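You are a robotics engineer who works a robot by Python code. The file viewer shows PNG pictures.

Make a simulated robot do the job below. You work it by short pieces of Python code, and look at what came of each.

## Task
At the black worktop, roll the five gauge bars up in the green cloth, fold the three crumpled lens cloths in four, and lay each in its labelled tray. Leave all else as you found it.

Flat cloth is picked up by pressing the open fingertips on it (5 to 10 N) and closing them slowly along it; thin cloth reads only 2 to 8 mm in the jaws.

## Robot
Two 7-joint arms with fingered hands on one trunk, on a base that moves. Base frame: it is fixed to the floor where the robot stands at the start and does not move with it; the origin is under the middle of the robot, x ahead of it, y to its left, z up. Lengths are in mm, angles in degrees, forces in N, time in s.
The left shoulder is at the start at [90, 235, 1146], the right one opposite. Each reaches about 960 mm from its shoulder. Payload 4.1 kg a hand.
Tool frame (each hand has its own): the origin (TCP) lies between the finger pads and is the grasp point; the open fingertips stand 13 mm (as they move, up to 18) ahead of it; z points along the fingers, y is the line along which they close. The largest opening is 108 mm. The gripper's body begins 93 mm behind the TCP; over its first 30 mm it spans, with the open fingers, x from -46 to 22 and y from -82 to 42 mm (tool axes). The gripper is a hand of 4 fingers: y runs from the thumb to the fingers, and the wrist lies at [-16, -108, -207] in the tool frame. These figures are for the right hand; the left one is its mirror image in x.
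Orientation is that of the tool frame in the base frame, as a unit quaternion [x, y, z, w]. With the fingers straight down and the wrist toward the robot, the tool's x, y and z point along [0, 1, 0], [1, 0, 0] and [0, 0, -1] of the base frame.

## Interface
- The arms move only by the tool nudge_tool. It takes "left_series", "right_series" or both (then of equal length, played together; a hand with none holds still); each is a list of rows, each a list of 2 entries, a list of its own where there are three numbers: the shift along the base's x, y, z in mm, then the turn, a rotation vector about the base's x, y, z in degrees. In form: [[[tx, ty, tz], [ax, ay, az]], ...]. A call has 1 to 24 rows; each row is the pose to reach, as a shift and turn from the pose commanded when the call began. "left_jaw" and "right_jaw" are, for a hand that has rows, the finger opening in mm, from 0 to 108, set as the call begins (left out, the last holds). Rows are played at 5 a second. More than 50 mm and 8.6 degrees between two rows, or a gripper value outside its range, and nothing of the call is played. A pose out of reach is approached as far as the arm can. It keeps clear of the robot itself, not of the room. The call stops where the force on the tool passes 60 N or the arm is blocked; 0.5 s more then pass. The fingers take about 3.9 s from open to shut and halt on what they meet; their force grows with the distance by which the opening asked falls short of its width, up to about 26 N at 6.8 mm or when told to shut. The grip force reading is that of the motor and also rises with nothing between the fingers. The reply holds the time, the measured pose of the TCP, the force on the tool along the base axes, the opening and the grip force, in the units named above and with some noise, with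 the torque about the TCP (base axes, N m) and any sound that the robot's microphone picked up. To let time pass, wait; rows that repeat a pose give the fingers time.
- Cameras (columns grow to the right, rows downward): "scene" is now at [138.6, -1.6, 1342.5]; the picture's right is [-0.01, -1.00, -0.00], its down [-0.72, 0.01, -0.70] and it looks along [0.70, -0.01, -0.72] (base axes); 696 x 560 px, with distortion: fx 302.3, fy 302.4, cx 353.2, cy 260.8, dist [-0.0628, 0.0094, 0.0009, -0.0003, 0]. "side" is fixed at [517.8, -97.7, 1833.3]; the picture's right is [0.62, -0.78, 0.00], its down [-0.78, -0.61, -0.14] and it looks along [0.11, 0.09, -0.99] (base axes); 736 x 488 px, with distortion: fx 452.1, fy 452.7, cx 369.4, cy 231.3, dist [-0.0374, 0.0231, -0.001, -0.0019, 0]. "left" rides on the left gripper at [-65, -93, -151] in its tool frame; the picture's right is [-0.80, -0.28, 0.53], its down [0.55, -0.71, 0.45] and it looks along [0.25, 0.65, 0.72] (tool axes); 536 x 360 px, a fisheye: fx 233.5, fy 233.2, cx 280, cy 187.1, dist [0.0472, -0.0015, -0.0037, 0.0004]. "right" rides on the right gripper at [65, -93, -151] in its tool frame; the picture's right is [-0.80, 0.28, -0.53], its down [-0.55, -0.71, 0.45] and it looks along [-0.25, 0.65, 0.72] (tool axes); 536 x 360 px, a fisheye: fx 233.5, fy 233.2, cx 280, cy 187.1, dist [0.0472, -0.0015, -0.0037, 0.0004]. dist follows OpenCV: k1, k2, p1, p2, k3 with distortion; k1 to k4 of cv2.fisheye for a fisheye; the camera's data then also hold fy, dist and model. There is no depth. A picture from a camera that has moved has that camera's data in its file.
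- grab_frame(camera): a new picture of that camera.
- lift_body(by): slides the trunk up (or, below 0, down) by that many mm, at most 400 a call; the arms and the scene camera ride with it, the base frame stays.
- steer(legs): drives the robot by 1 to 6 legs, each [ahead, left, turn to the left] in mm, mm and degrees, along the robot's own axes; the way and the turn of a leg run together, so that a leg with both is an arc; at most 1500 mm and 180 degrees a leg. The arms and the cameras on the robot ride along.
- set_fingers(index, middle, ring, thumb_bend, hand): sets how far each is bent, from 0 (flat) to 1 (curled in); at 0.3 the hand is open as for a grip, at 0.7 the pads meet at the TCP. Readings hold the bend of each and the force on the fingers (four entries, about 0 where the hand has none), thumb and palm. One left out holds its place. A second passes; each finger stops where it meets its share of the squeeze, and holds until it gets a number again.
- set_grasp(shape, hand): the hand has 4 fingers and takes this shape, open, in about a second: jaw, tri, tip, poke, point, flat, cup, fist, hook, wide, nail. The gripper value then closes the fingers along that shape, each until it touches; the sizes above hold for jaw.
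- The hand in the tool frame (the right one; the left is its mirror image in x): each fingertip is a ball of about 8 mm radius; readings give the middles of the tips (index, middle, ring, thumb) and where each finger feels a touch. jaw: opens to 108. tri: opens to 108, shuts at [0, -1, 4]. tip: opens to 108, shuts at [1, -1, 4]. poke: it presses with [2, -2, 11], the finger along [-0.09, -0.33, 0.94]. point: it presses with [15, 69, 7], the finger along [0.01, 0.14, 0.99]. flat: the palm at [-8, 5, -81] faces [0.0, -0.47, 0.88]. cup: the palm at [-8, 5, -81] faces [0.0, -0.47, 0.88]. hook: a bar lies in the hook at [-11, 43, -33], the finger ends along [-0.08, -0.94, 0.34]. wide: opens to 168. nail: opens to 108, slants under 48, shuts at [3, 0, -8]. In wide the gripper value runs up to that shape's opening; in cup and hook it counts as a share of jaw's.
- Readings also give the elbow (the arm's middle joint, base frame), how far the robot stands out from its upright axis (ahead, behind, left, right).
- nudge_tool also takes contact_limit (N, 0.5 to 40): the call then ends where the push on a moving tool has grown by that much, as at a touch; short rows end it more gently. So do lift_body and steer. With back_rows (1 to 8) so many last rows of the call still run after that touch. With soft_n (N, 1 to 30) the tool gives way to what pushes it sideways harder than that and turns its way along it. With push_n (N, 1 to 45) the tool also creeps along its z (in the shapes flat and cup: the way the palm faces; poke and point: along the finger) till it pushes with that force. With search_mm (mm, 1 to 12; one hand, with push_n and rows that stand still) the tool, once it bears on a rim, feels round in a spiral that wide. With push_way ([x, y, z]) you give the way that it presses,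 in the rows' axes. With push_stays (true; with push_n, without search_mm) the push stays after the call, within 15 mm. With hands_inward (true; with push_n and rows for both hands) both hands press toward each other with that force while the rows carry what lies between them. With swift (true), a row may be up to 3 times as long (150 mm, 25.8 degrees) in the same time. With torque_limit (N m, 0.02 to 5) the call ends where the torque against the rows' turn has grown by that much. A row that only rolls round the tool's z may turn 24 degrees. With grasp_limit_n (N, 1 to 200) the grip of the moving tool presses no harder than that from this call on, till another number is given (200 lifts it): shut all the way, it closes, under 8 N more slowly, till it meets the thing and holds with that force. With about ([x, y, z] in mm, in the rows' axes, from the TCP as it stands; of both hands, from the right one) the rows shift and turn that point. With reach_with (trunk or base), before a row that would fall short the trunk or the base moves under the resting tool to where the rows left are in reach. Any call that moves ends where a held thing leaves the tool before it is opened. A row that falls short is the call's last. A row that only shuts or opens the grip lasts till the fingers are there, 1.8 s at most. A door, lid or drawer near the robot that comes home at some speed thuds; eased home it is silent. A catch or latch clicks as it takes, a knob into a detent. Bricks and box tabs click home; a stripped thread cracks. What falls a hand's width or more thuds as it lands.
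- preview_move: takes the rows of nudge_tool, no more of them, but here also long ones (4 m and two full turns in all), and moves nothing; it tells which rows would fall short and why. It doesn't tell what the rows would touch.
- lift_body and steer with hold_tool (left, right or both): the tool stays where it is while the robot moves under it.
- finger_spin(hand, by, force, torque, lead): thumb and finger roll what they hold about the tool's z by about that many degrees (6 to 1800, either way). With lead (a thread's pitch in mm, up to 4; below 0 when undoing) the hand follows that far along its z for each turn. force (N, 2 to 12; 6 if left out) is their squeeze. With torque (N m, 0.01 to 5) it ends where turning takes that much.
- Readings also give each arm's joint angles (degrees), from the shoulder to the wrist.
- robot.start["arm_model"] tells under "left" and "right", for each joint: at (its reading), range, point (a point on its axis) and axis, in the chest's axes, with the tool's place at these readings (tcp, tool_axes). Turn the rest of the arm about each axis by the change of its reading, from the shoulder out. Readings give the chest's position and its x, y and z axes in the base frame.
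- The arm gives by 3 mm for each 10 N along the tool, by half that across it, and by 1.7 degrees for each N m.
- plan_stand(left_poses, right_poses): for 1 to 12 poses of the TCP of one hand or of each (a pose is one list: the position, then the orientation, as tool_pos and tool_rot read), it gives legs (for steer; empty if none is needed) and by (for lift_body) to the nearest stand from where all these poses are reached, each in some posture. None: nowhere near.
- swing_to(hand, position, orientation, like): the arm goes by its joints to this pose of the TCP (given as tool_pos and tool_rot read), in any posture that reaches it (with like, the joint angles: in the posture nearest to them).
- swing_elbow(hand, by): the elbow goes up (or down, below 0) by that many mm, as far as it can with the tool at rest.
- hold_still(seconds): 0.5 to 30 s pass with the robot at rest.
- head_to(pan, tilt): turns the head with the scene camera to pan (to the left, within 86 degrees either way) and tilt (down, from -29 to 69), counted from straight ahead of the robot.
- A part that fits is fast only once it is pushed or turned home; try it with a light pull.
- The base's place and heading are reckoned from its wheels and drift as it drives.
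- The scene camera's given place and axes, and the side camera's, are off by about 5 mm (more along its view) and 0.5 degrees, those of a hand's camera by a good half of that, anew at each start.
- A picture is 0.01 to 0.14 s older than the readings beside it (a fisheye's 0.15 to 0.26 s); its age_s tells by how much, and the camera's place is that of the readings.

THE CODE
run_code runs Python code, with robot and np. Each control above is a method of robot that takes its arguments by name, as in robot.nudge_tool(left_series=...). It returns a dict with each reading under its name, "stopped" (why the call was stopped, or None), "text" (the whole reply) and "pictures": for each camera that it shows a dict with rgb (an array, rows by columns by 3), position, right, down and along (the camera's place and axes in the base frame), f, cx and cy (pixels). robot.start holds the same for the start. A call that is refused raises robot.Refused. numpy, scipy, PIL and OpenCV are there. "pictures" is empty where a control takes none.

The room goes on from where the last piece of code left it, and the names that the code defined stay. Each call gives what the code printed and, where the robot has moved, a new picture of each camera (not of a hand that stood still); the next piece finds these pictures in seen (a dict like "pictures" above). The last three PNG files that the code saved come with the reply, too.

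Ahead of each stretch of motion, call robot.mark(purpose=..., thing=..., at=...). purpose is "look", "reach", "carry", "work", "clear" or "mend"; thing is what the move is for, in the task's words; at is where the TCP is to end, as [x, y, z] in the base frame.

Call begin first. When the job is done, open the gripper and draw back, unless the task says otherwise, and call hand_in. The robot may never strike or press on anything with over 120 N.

Request:
begin()

```text
The code runs in /workdir/runs/start0.
t: 0.0
left_tool_pos: [637.6, 218.1, 1051.0]
left_tool_rot: [0.708, 0.706, -0.001, -0.001]
left_contact_force: [0.0, 0.0, 0.0]
left_torque: [0.0, 0.0, 0.0]
left_grip_width: 107.7
left_gripper_force: 0.0
left_shape: jaw
left_bend: [0.3, 0.3, 0.3, 0.3]
left_finger forces: [0.1, 0.0, 0.0, 0.0, 0.1, 0.0]
left_fingertips: [[-8.4, 60.8, 4.1], [9.5, 61.0, 4.1], [28.2, 61.6, 0.4], [7.4, -61.0, 1.8]]
left_joint angles: [67.0, 62.9, -45.7, 123.7, 61.1, -92.5, 68.6]
left_elbow: [360.0, 509.0, 1136.0]
right_tool_pos: [530.8, -277.8, 1054.9]
right_tool_rot: [0.707, 0.708, 0.001, -0.001]
right_contact_force: [0.0, 0.0, 0.0]
right_torque: [0.0, 0.0, 0.0]
right_grip_width: 107.9
right_gripper_force: 0.1
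right_shape: jaw
right_bend: [0.3, 0.3, 0.3, 0.3]
right_finger forces: [0.0, 0.1, 0.0, 0.0, 0.1, 0.0]
right_fingertips: [[8.9, 60.7, 3.8], [-10.1, 62.2, 3.8], [-28.2, 62.4, 0.0], [-7.1, -61.0, 1.9]]
right_joint angles: [54.1, 74.2, -20.8, 120.3, -108.1, 95.0, -130.3]
right_elbow: [281.0, -568.0, 1136.0]
trunk travel left (down, up): [-640.0, 300.0]
robot x, y, heading: [-0.4, 0.2, -0.3]
stands out: [720.0, 290.0, 580.0, 650.0]
chest position: [4.4, -0.4, 1132.9]
chest axes: [[1.0, 0.0, -0.0039], [0.0, 1.0, 0.0004], [0.0039, -0.0004, 1.0]]
head pan, tilt: [-0.8, 45.5]
at 0 s; pictures: scene, right, left, side
```

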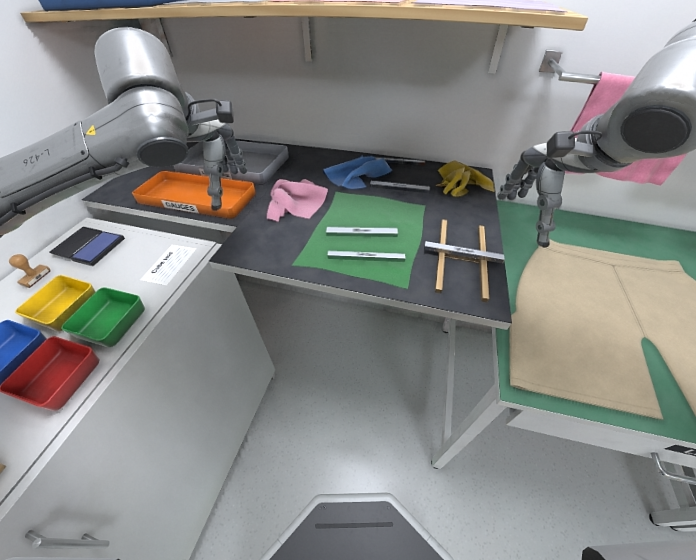

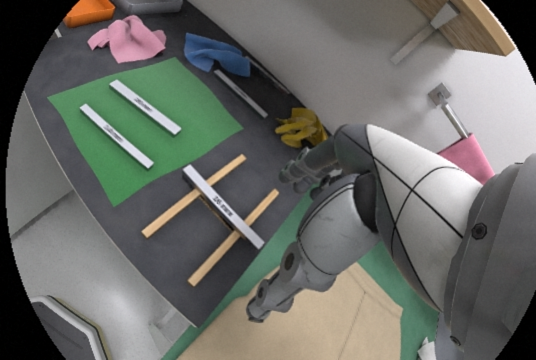

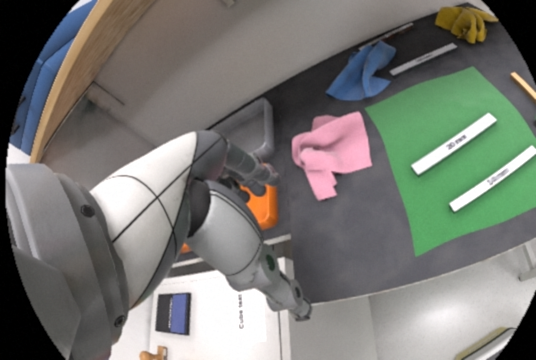

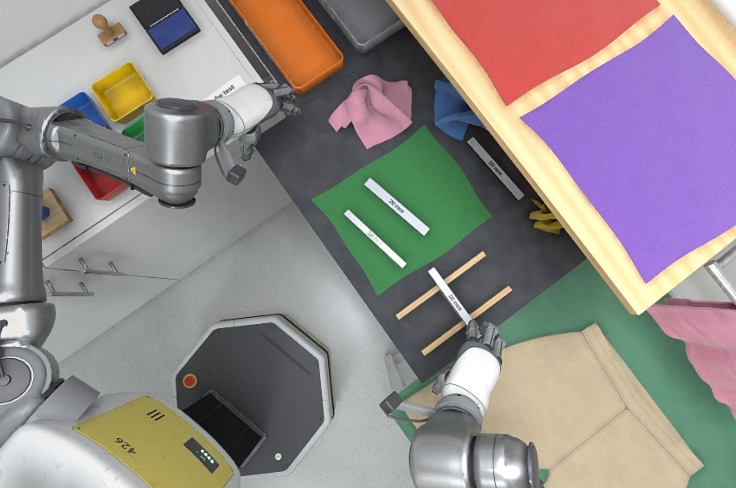

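```python
import cv2, json
from PIL import Image
S=robot.start
print(S.keys())
for k,v in S['pictures'].items():
    print(k,{a:(b if a!='rgb' else b.shape) for a,b in v.items()})
print(S['arm_model'])
def crop(img,x0,y0,x1,y1,s,name):
    im=Image.fromarray(img[y0:y1,x0:x1]).resize((int((x1-x0)*s),int((y1-y0)*s)),Image.LANCZOS)
    im.save(name)
crop(S['pictures']['scene']['rgb'],60,100,540,340,3,'a.png')
crop(S['pictures']['side']['rgb'],220,0,640,400,3,'b.png')
crop(S['pictures']['right']['rgb'],20,0,380,340,3,'c.png')
```

```text
dict_keys(['stopped', 'text', 't', 'left_tool_pos', 'left_tool_rot', 'left_contact_force', 'left_torque', 'left_grip_width', 'left_gripper_force', 'left_shape', 'left_bend', 'left_finger forces', 'left_fingertips', 'left_joint angles', 'left_elbow', 'right_tool_pos', 'right_tool_rot', 'right_contact_force', 'right_torque', 'right_grip_width', 'right_gripper_force', 'right_shape', 'right_bend', 'right_finger forces', 'right_fingertips', 'right_joint angles', 'right_elbow', 'trunk travel left (down, up)', 'robot x, y, heading', 'stands out', 'chest position', 'chest axes', 'head pan, tilt', 'pictures', 'arm_model'])
scene {'position': array([ 138.6,   -1.6, 1342.5]), 'right': array([-1.390e-02, -9.999e-01, -3.000e-04]), 'down': array([-0.7158,  0.0102, -0.6982]), 'along': array([ 0.6982, -0.0095, -0.7159]), 'f': 302.3, 'cx': 353.2, 'cy': 260.8, 'fy': 302.4, 'dist': array([-0.0628,  0.0094,  0.0009, -0.0003,  0.    ]), 'model': 'radial', 'age_s': 0.029, 'rgb': (560, 696, 3)}
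right {'position': array([ 436.8, -212.6, 1206.9]), 'right': array([ 0.2833, -0.7978,  0.5323]), 'down': array([-0.705 , -0.5496, -0.4485]), 'along': array([ 0.6502, -0.2482, -0.7181]), 'f': 233.5, 'cx': 280.0, 'cy': 187.1, 'fy': 233.2, 'dist': array([ 0.0472, -0.0015, -0.0037,  0.0004]), 'model': 'fisheye', 'age_s': 0.211, 'rgb': (360, 536, 3)}
left {'position': array([ 544.2,  153.1, 1202.2]), 'right': array([-0.2841, -0.7977, -0.5319]), 'down': array([-0.7051,  0.5498, -0.4478]), 'along': array([ 0.6496,  0.2478, -0.7187]), 'f': 233.5, 'cx': 280.0, 'cy': 187.1, 'fy': 233.2, 'dist': array([ 0.0472, -0.0015, -0.0037,  0.0004]), 'model': 'fisheye', 'age_s': 0.165, 'rgb': (360, 536, 3)}
side {'position': array([ 517.8,  -97.7, 1833.3]), 'right': array([ 0.6213, -0.7836,  0.    ]), 'down': array([-0.7757, -0.615 , -0.142 ]), 'along': array([ 0.1113,  0.0882, -0.9899]), 'f': 452.1, 'cx': 369.4, 'cy': 231.3, 'fy': 452.7, 'dist': array([-0.0374,  0.0231, -0.001 , -0.0019,  0.    ]), 'model': 'radial', 'age_s': 0.107, 'rgb': (488, 736, 3)}
{'left': {'at': [67.01, 62.89, -45.73, 123.68, 61.07, -92.55, 68.58], 'range': [[-66.0, 170.0], [-23.0, 147.0], [-147.0, 147.0], [2.0, 144.0], [-164.0, 164.0], [-115.0, 115.0], [-172.0, 172.0]], 'point': [[65.6, 166.1, 0.5], [85.6, 235.7, 13.2], [159.4, 323.5, 7.8], [355.2, 509.2, 4.0], [412.8, 420.3, 34.9], [519.8, 235.3, 129.5], [553.2, 235.2, 85.8]], 'axis': [[0.0012, -0.9554, -0.2952], [0.3872, -0.2717, 0.8811], [-0.6431, -0.7643, 0.0469], [0.184, -0.2137, -0.9594], [-0.2618, 0.9302, -0.2574], [-0.7402, -0.3647, -0.5649], [-0.6071, 0.0012, 0.7946]], 'slides': [False, False, False, False, False, False, False], 'tcp': [629.4, 218.9, -76.8], 'tool_axes': [[0.0012, 1.0, -0.0006], [1.0, -0.0012, 0.0066], [0.0066, -0.0006, -1.0]]}, 'right': {'at':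 [54.09, 74.2, -20.77, 120.32, -108.06, 95.05, -130.28], 'range': [[-66.0, 170.0], [-23.0, 147.0], [-147.0, 147.0], [2.0, 144.0], [-164.0, 164.0], [-115.0, 115.0], [-172.0, 172.0]], 'point': [[65.6, -165.3, 0.6], [83.2, -236.2, 9.3], [133.8, -339.1, 3.0], [276.9, -567.9, 4.0], [349.7, -506.3, 59.3], [412.8, -293.5, 132.8], [446.2, -293.5, 89.1]], 'axis': [[-0.0012, -0.9552, 0.2959], [-0.5835, -0.2396, -0.7759], [0.4411, -0.8957, -0.0552], [-0.4306, -0.2652, 0.8627], [0.457, 0.7603, 0.4617], [-0.6065, 0.646, -0.4635], [0.6079, 0.001, -0.794]], 'slides': [False, False, False, False, False, False, False], 'tcp': [522.6, -277.1, -73.4], 'tool_axes': [[-0.0011, 1.0, 0.0005], [1.0, 0.0011, 0.0077], [0.0077, 0.0005, -1.0]]}}
at 0 s; pictures: a.png, b.png, c.png
```

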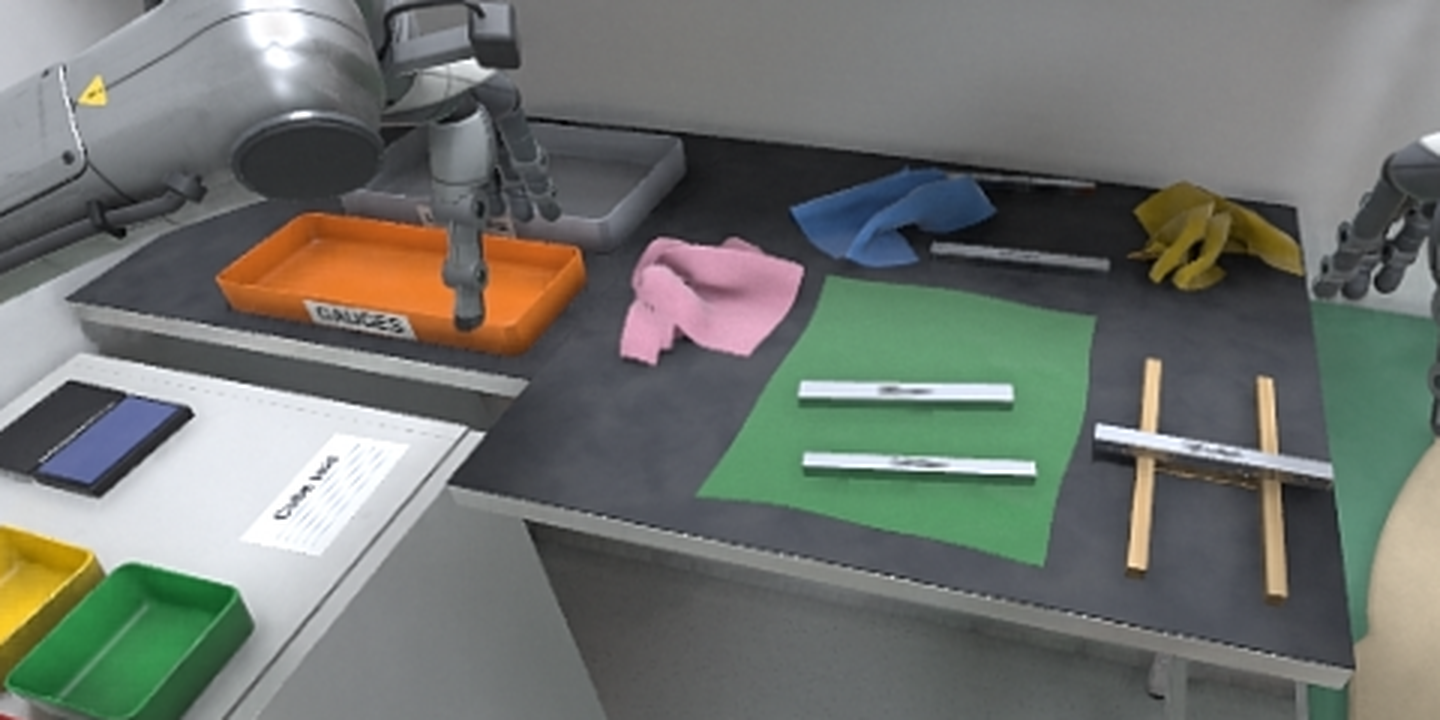

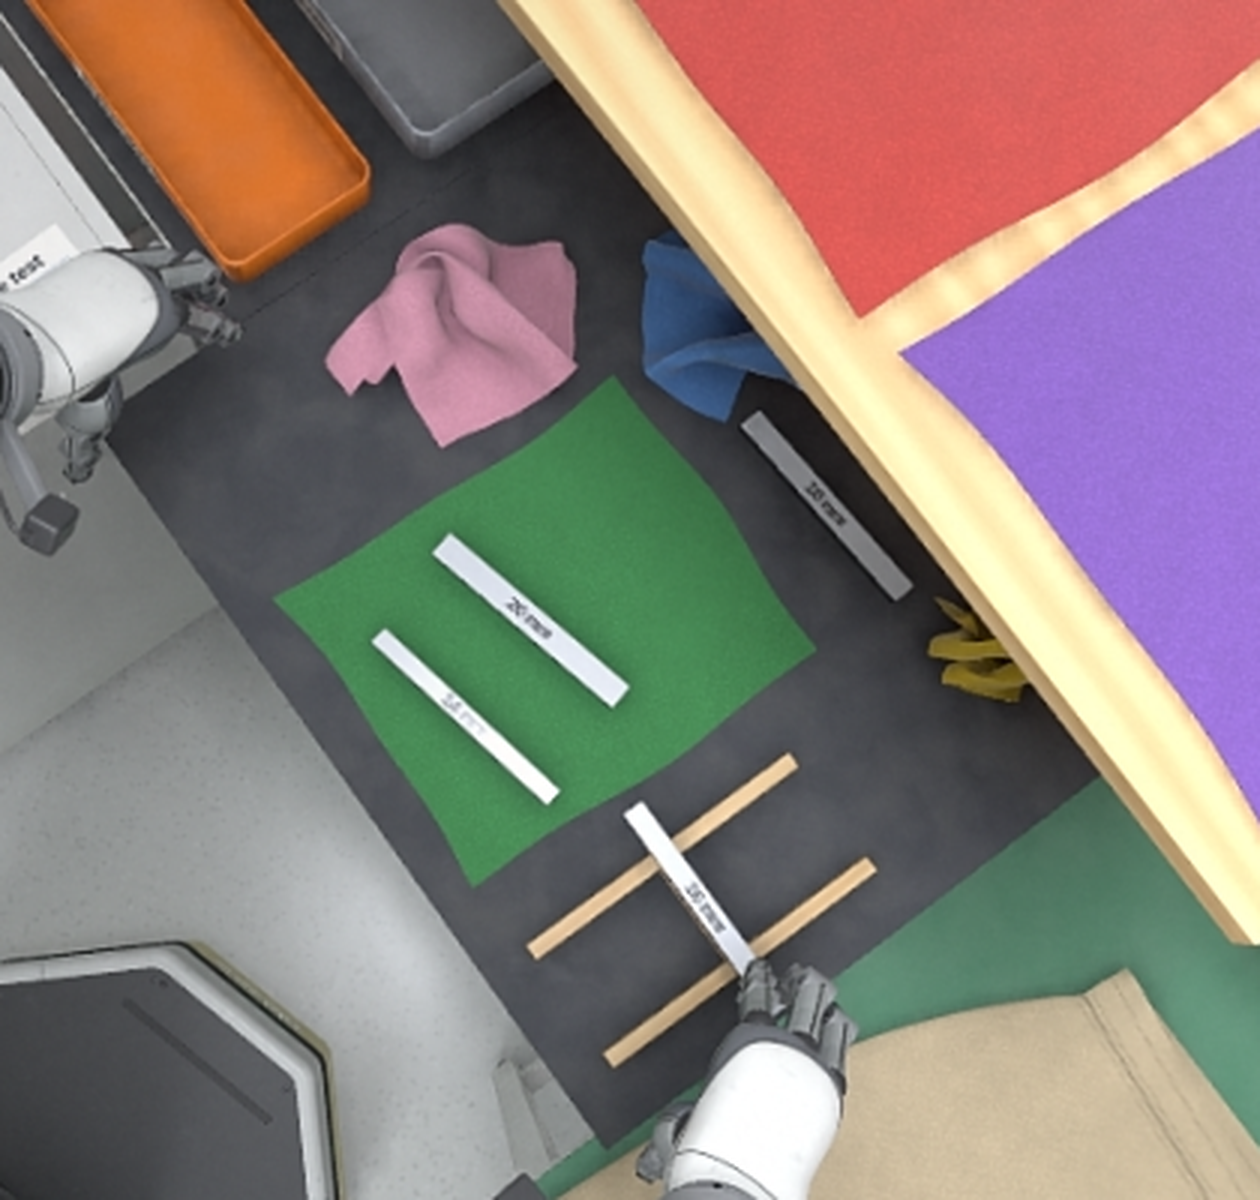

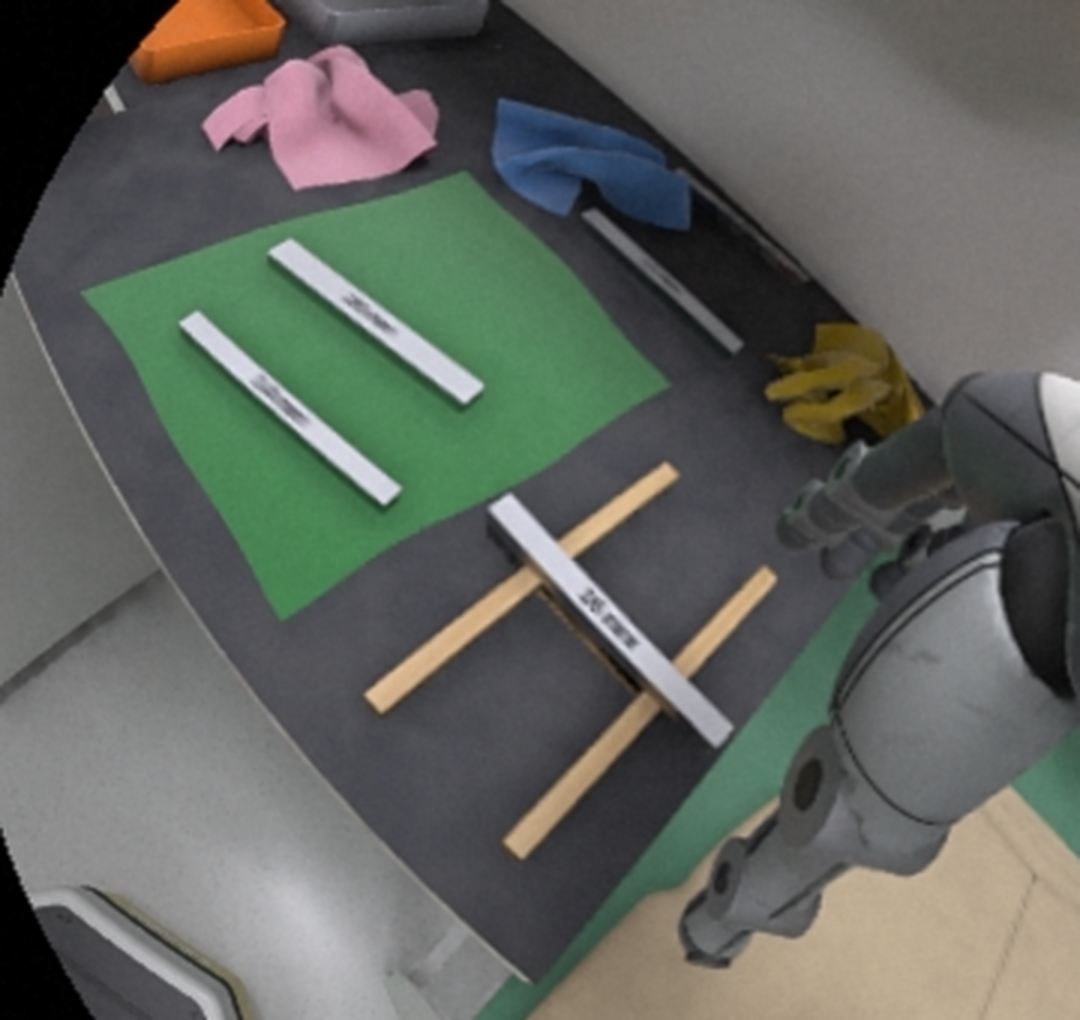

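```python
from scipy.spatial.transform import Rotation as Rot
from scipy.optimize import least_squares
np.set_printoptions(precision=1,suppress=True,linewidth=160)
def Rm(c):
    R=np.array([c['right'],c['down'],c['along']],float)
    u,s,vt=np.linalg.svd(R); return u@vt
def proj(c,P):
    P=np.asarray(P,float); sh=P.shape[:-1]
    q=(P.reshape(-1,3)-np.array(c['position']))@Rm(c).T
    d=np.array(c['dist'])
    if c['model']=='fisheye':
        r=np.hypot(q[:,0],q[:,1]); th=np.arctan2(r,q[:,2])
        td=th*(1+d[0]*th**2+d[1]*th**4+d[2]*th**6+d[3]*th**8)
        x=td*q[:,0]/np.maximum(r,1e-9); y=td*q[:,1]/np.maximum(r,1e-9)
        bad=th>1.6
    else:
        z=np.maximum(q[:,2],1e-3); a=q[:,0]/z; b=q[:,1]/z; r2=a*a+b*b
        k=1+d[0]*r2+d[1]*r2**2+d[4]*r2**3
        x=a*k+2*d[2]*a*b+d[3]*(r2+2*a*a); y=b*k+d[2]*(r2+2*b*b)+2*d[3]*a*b
        bad=(q[:,2]<1)|(r2>4)
    uv=np.stack([c['f']*x+c['cx'],c['fy']*y+c['cy']],-1); uv[bad]=-1e4
    return uv.reshape(sh+(2,))
def ray(c,uv):
    K=np.array([[c['f'],0,c['cx']],[0,c['fy'],c['cy']],[0,0,1]]); d=np.array(c['dist'],float)
    if c['model']=='fisheye':
        x=(uv[0]-c['cx'])/c['f']; y=(uv[1]-c['cy'])/c['fy']; td=np.hypot(x,y); th=td
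        for i in range(20):
            th=td/(1+d[0]*th**2+d[1]*th**4+d[2]*th**6+d[3]*th**8)
        v=np.array([np.sin(th)*x/td,np.sin(th)*y/td,np.cos(th)])
    else:
        p=cv2.undistortPointsIter(np.array([[uv]],float),K,d,None,None,(3,50,1e-9))[0,0]
        v=np.array([p[0],p[1],1.]); v/=np.linalg.norm(v)
    return np.array(c['position'],float),Rm(c).T@v
def onz(c,uv,z):
    o,v=ray(c,uv); return o+v*(z-o[2])/v[2]
def tri(*obs):
    A=np.zeros((3,3));b=np.zeros(3);rs=[]
    for c,uv in obs:
        o,v=ray(c,uv); M=np.eye(3)-np.outer(v,v); A+=M;b+=M@o;rs.append((M,o))
    P=np.linalg.solve(A,b); return P,np.array([np.linalg.norm(M@(P-o)) for M,o in rs])
P0=S['pictures']
sc=lambda u,v:(P0['scene'],(60+(u+.5)/3-.5,100+(v+.5)/3-.5))
sd=lambda u,v:(P0['side'],(220+(u+.5)/3-.5,(v+.5)/3-.5))
rt=lambda u,v:(P0['right'],(20+(u+.5)/3-.5,(v+.5)/3-.5))
print('green NL',tri(sc(696,495),sd(274,599),rt(82,293)))
print('green NR',tri(sc(1044,565),sd(473,888),rt(283,620)))
print('green FR',tri(sc(1097,316),sd(817,650),rt(670,385)))
print('green FL',tri(sc(827,276),sd(614,375),rt(467,171)))
print('table NR',tri(sc(1353,668),sd(608,1150),rt(533,983)))
print('table NL',tri(sc(449,484),sd(95,420)))
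print('pink corner',tri(sc(751,355),sd(443,447),rt(294,190)))
print('shelf', tri((P0['scene'],(586,17)),(P0['side'],(638,313))))
crop(P0['left']['rgb'],200,0,536,300,4,'a.png')
crop(P0['scene']['rgb'],300,140,510,220,7,'b.png')
crop(P0['right']['rgb'],170,20,340,160,7,'c.png')
```

```text
green NL (array([602.1, 131.3, 865. ]), array([6.6, 1.2, 5.6]))
green NR (array([ 529.3, -112.6,  866.9]), array([6.5, 2.4, 5.2]))
green FR (array([ 817. , -202.5,  868.3]), array([6.6, 2.3, 5.2]))
green FL (array([892.2,  41.1, 866. ]), array([7.3, 0.6, 7.2]))
table NR (array([ 445.2, -298.8,  859.7]), array([5.3, 2.6, 3. ]))
table NL (array([627.2, 328.9, 846.2]), array([2.4, 2.4]))
pink corner (array([767.2, 105.5, 866.9]), array([7.4, 1.9, 5.8]))
shelf (array([ 698.7, -362.5, 1296.1]), array([2., 2.]))
at 0 s; pictures: a.png, b.png, c.png
```

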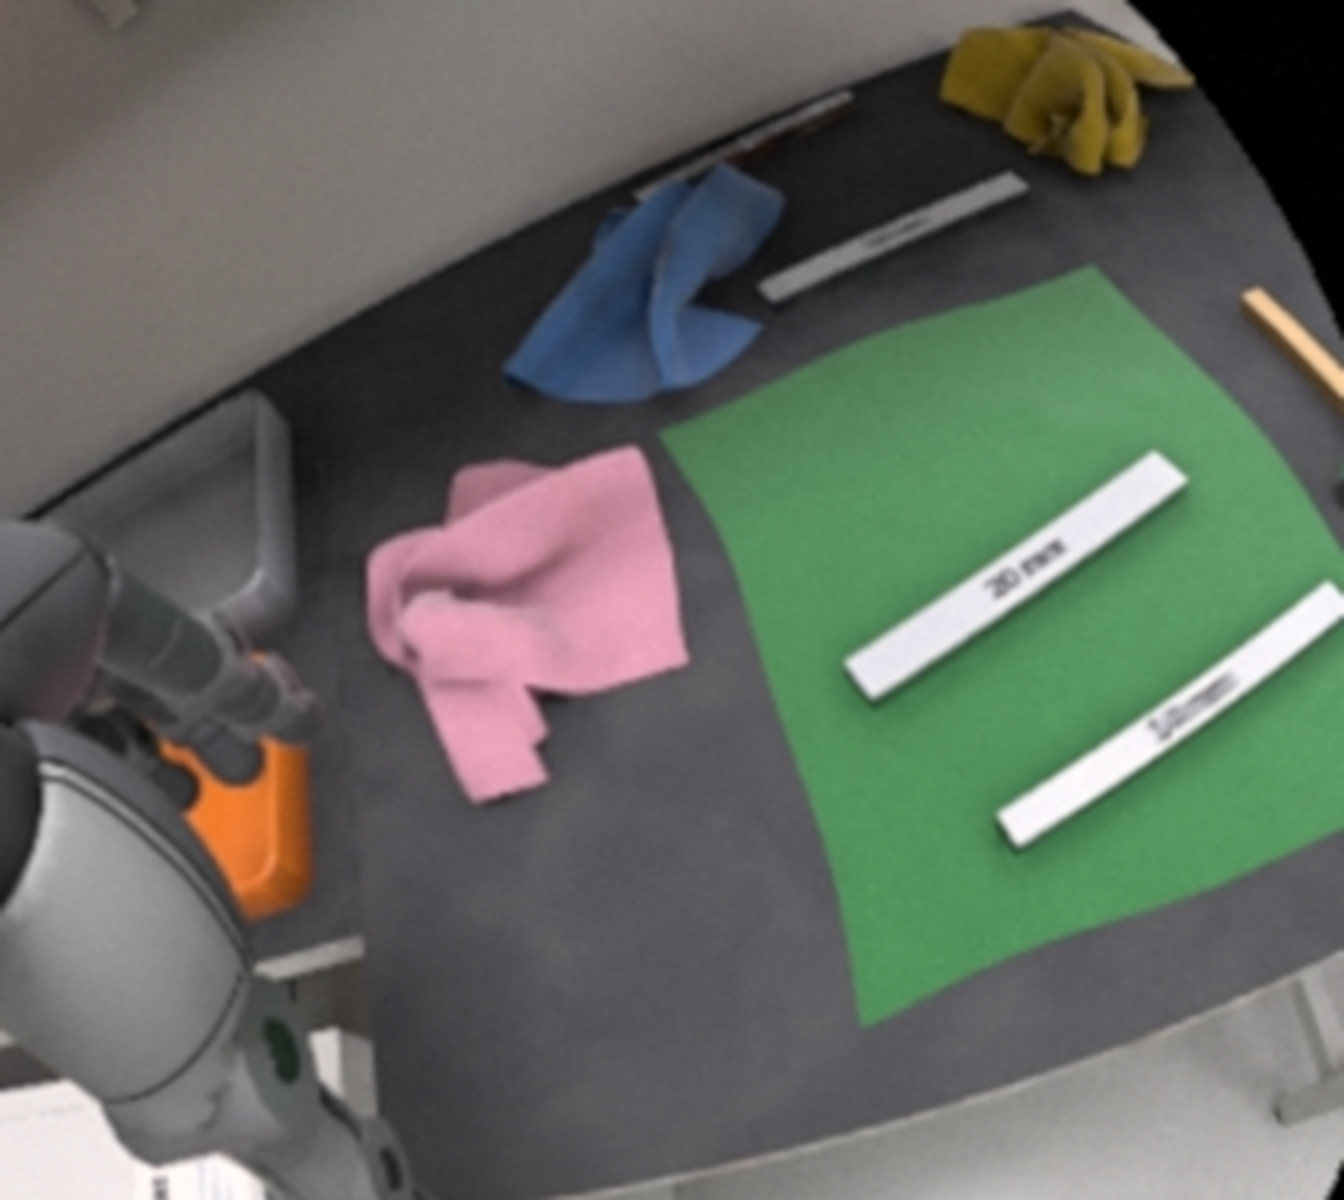

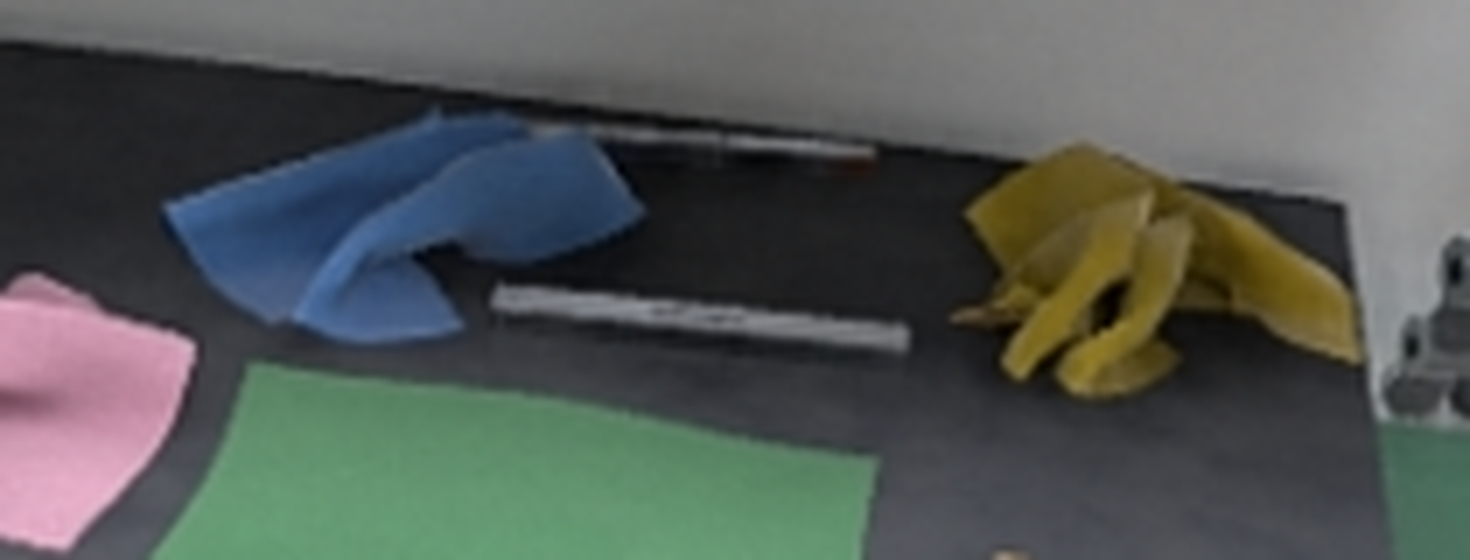

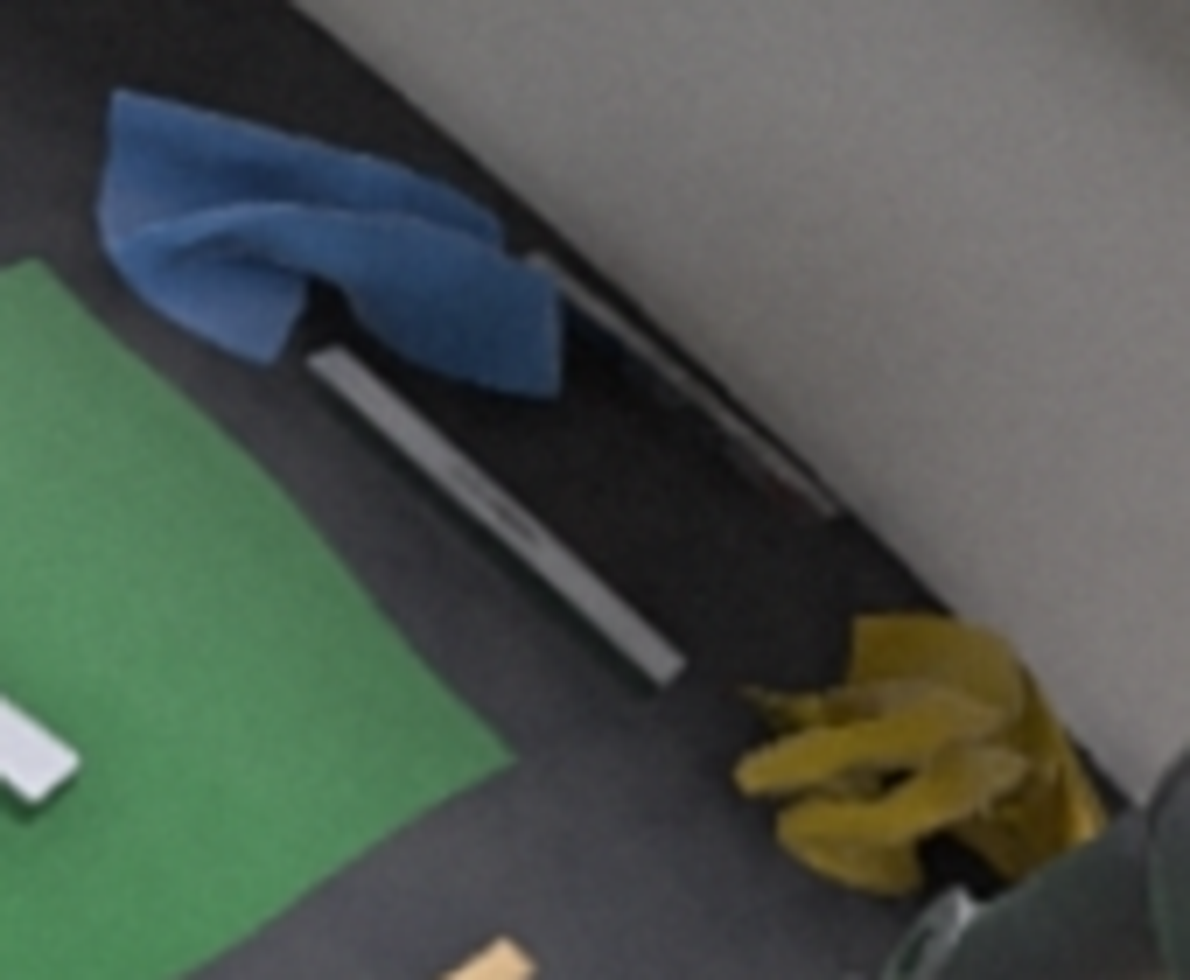

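```python
# averaged frames for less noise
def avg(cam,n=6):
    fr=[robot.grab_frame(camera=cam) for i in range(n)]
    ps=[f['pictures'][cam] for f in fr]
    c=dict(ps[-1]); c['rgb']=np.mean([p['rgb'].astype(float) for p in ps],0).round().astype(np.uint8)
    c['position']=np.mean([p['position'] for p in ps],0)
    return c
r=robot.grab_frame(camera='scene'); print(r.keys(), r['text'][:600])
A0={k:avg(k) for k in ['scene','side','left','right']}
def ortho(c,x0,x1,y0,y1,z,s=2.0,T=None,grid=50,gain=1.0,gamma=1.0):
    # image up = +x, left = +y (in frame T)
    xs=x1-(np.arange(int((x1-x0)*s))+.5)/s; ys=y1-(np.arange(int((y1-y0)*s))+.5)/s
    X,Y=np.meshgrid(xs,ys,indexing='ij'); P=np.stack([X,Y,np.full_like(X,z)],-1)
    if T is not None: P=T(P)
    uv=proj(c,P).astype(np.float32)
    im=cv2.remap(c['rgb'],uv[...,0],uv[...,1],cv2.INTER_CUBIC)
    im=(255*np.clip((im/255.*gain),0,1)**gamma).astype(np.uint8).copy()
    if grid:
        ov=im.copy()
        for x in np.arange(np.ceil(x0/grid)*grid,x1,grid):
            v=int((x1-x)*s); cv2.line(ov,(0,v),(im.shape[1],v),(255,255,0),1)
        for y in np.arange(np.ceil(y0/grid)*grid,y1,grid):
            u=int((y1-y)*s); cv2.line(ov,(u,0),(u,im.shape[0]),(255,255,0),1)
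        im=cv2.addWeighted(ov,.3,im,.7,0)
        for x in np.arange(np.ceil(x0/grid)*grid,x1,grid):
            cv2.putText(im,str(int(x)),(2,int((x1-x)*s)-2),0,.45,(255,255,0),1)
        for y in np.arange(np.ceil(y0/grid)*grid,y1,grid):
            cv2.putText(im,str(int(y)),(int((y1-y)*s)+2,12),0,.45,(255,255,0),1)
    return im
def save(im,n): Image.fromarray(im).save(n)
save(ortho(A0['scene'],400,1250,-450,850,863,1.1,gamma=.7),'a.png')
save(ortho(A0['side'],400,1250,-450,850,863,1.1,gamma=.7),'b.png')
save(ortho(A0['left'],400,1250,-450,850,863,1.1,gamma=.7),'c.png')
```

```text
dict_keys(['stopped', 'text', 'taken', 'pictures']) taken
at 0 s; pictures: a.png, b.png, c.png
```

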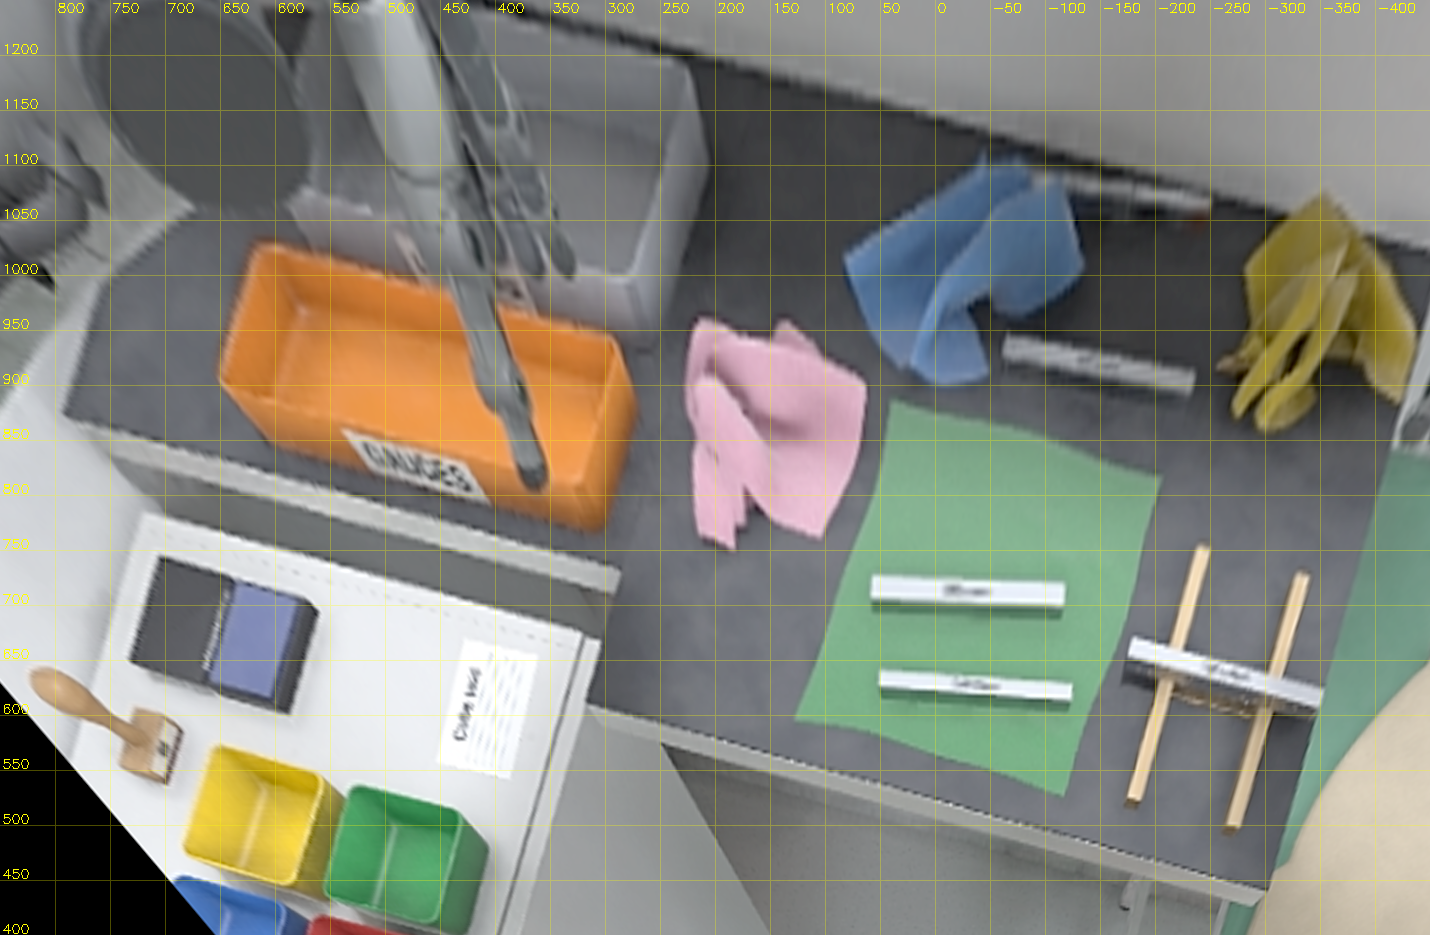

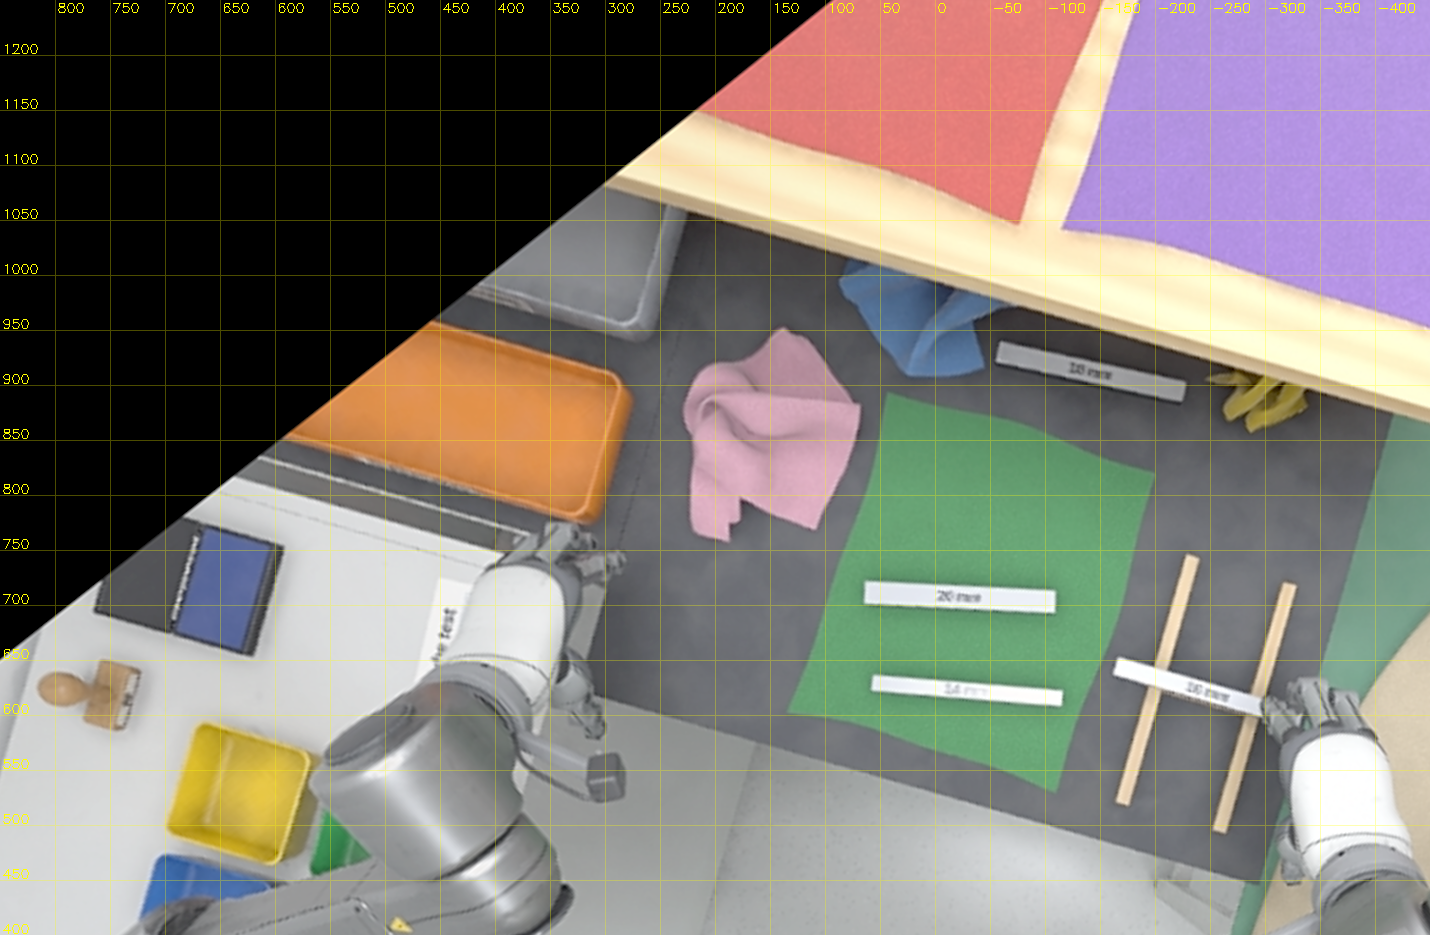

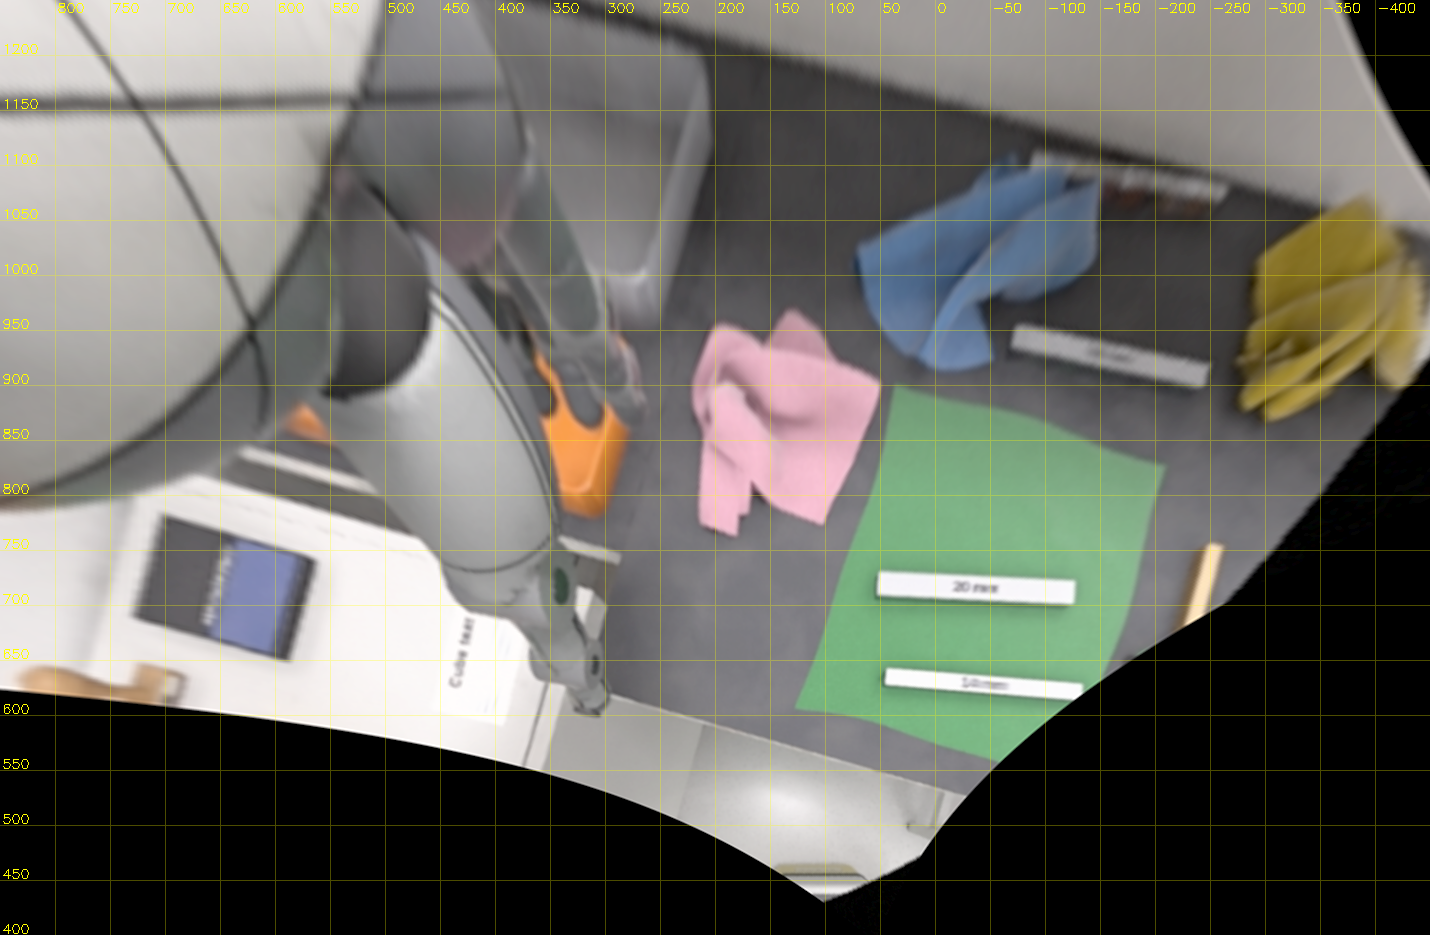

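```python
import time
crop(A0['scene']['rgb'],0,200,696,560,2,'a.png')
crop(A0['side']['rgb'],0,140,520,488,2.7,'b.png')
crop(A0['scene']['rgb'],0,0,696,240,2,'c.png')
```

```text
at 0 s; pictures: a.png, b.png, c.png
```

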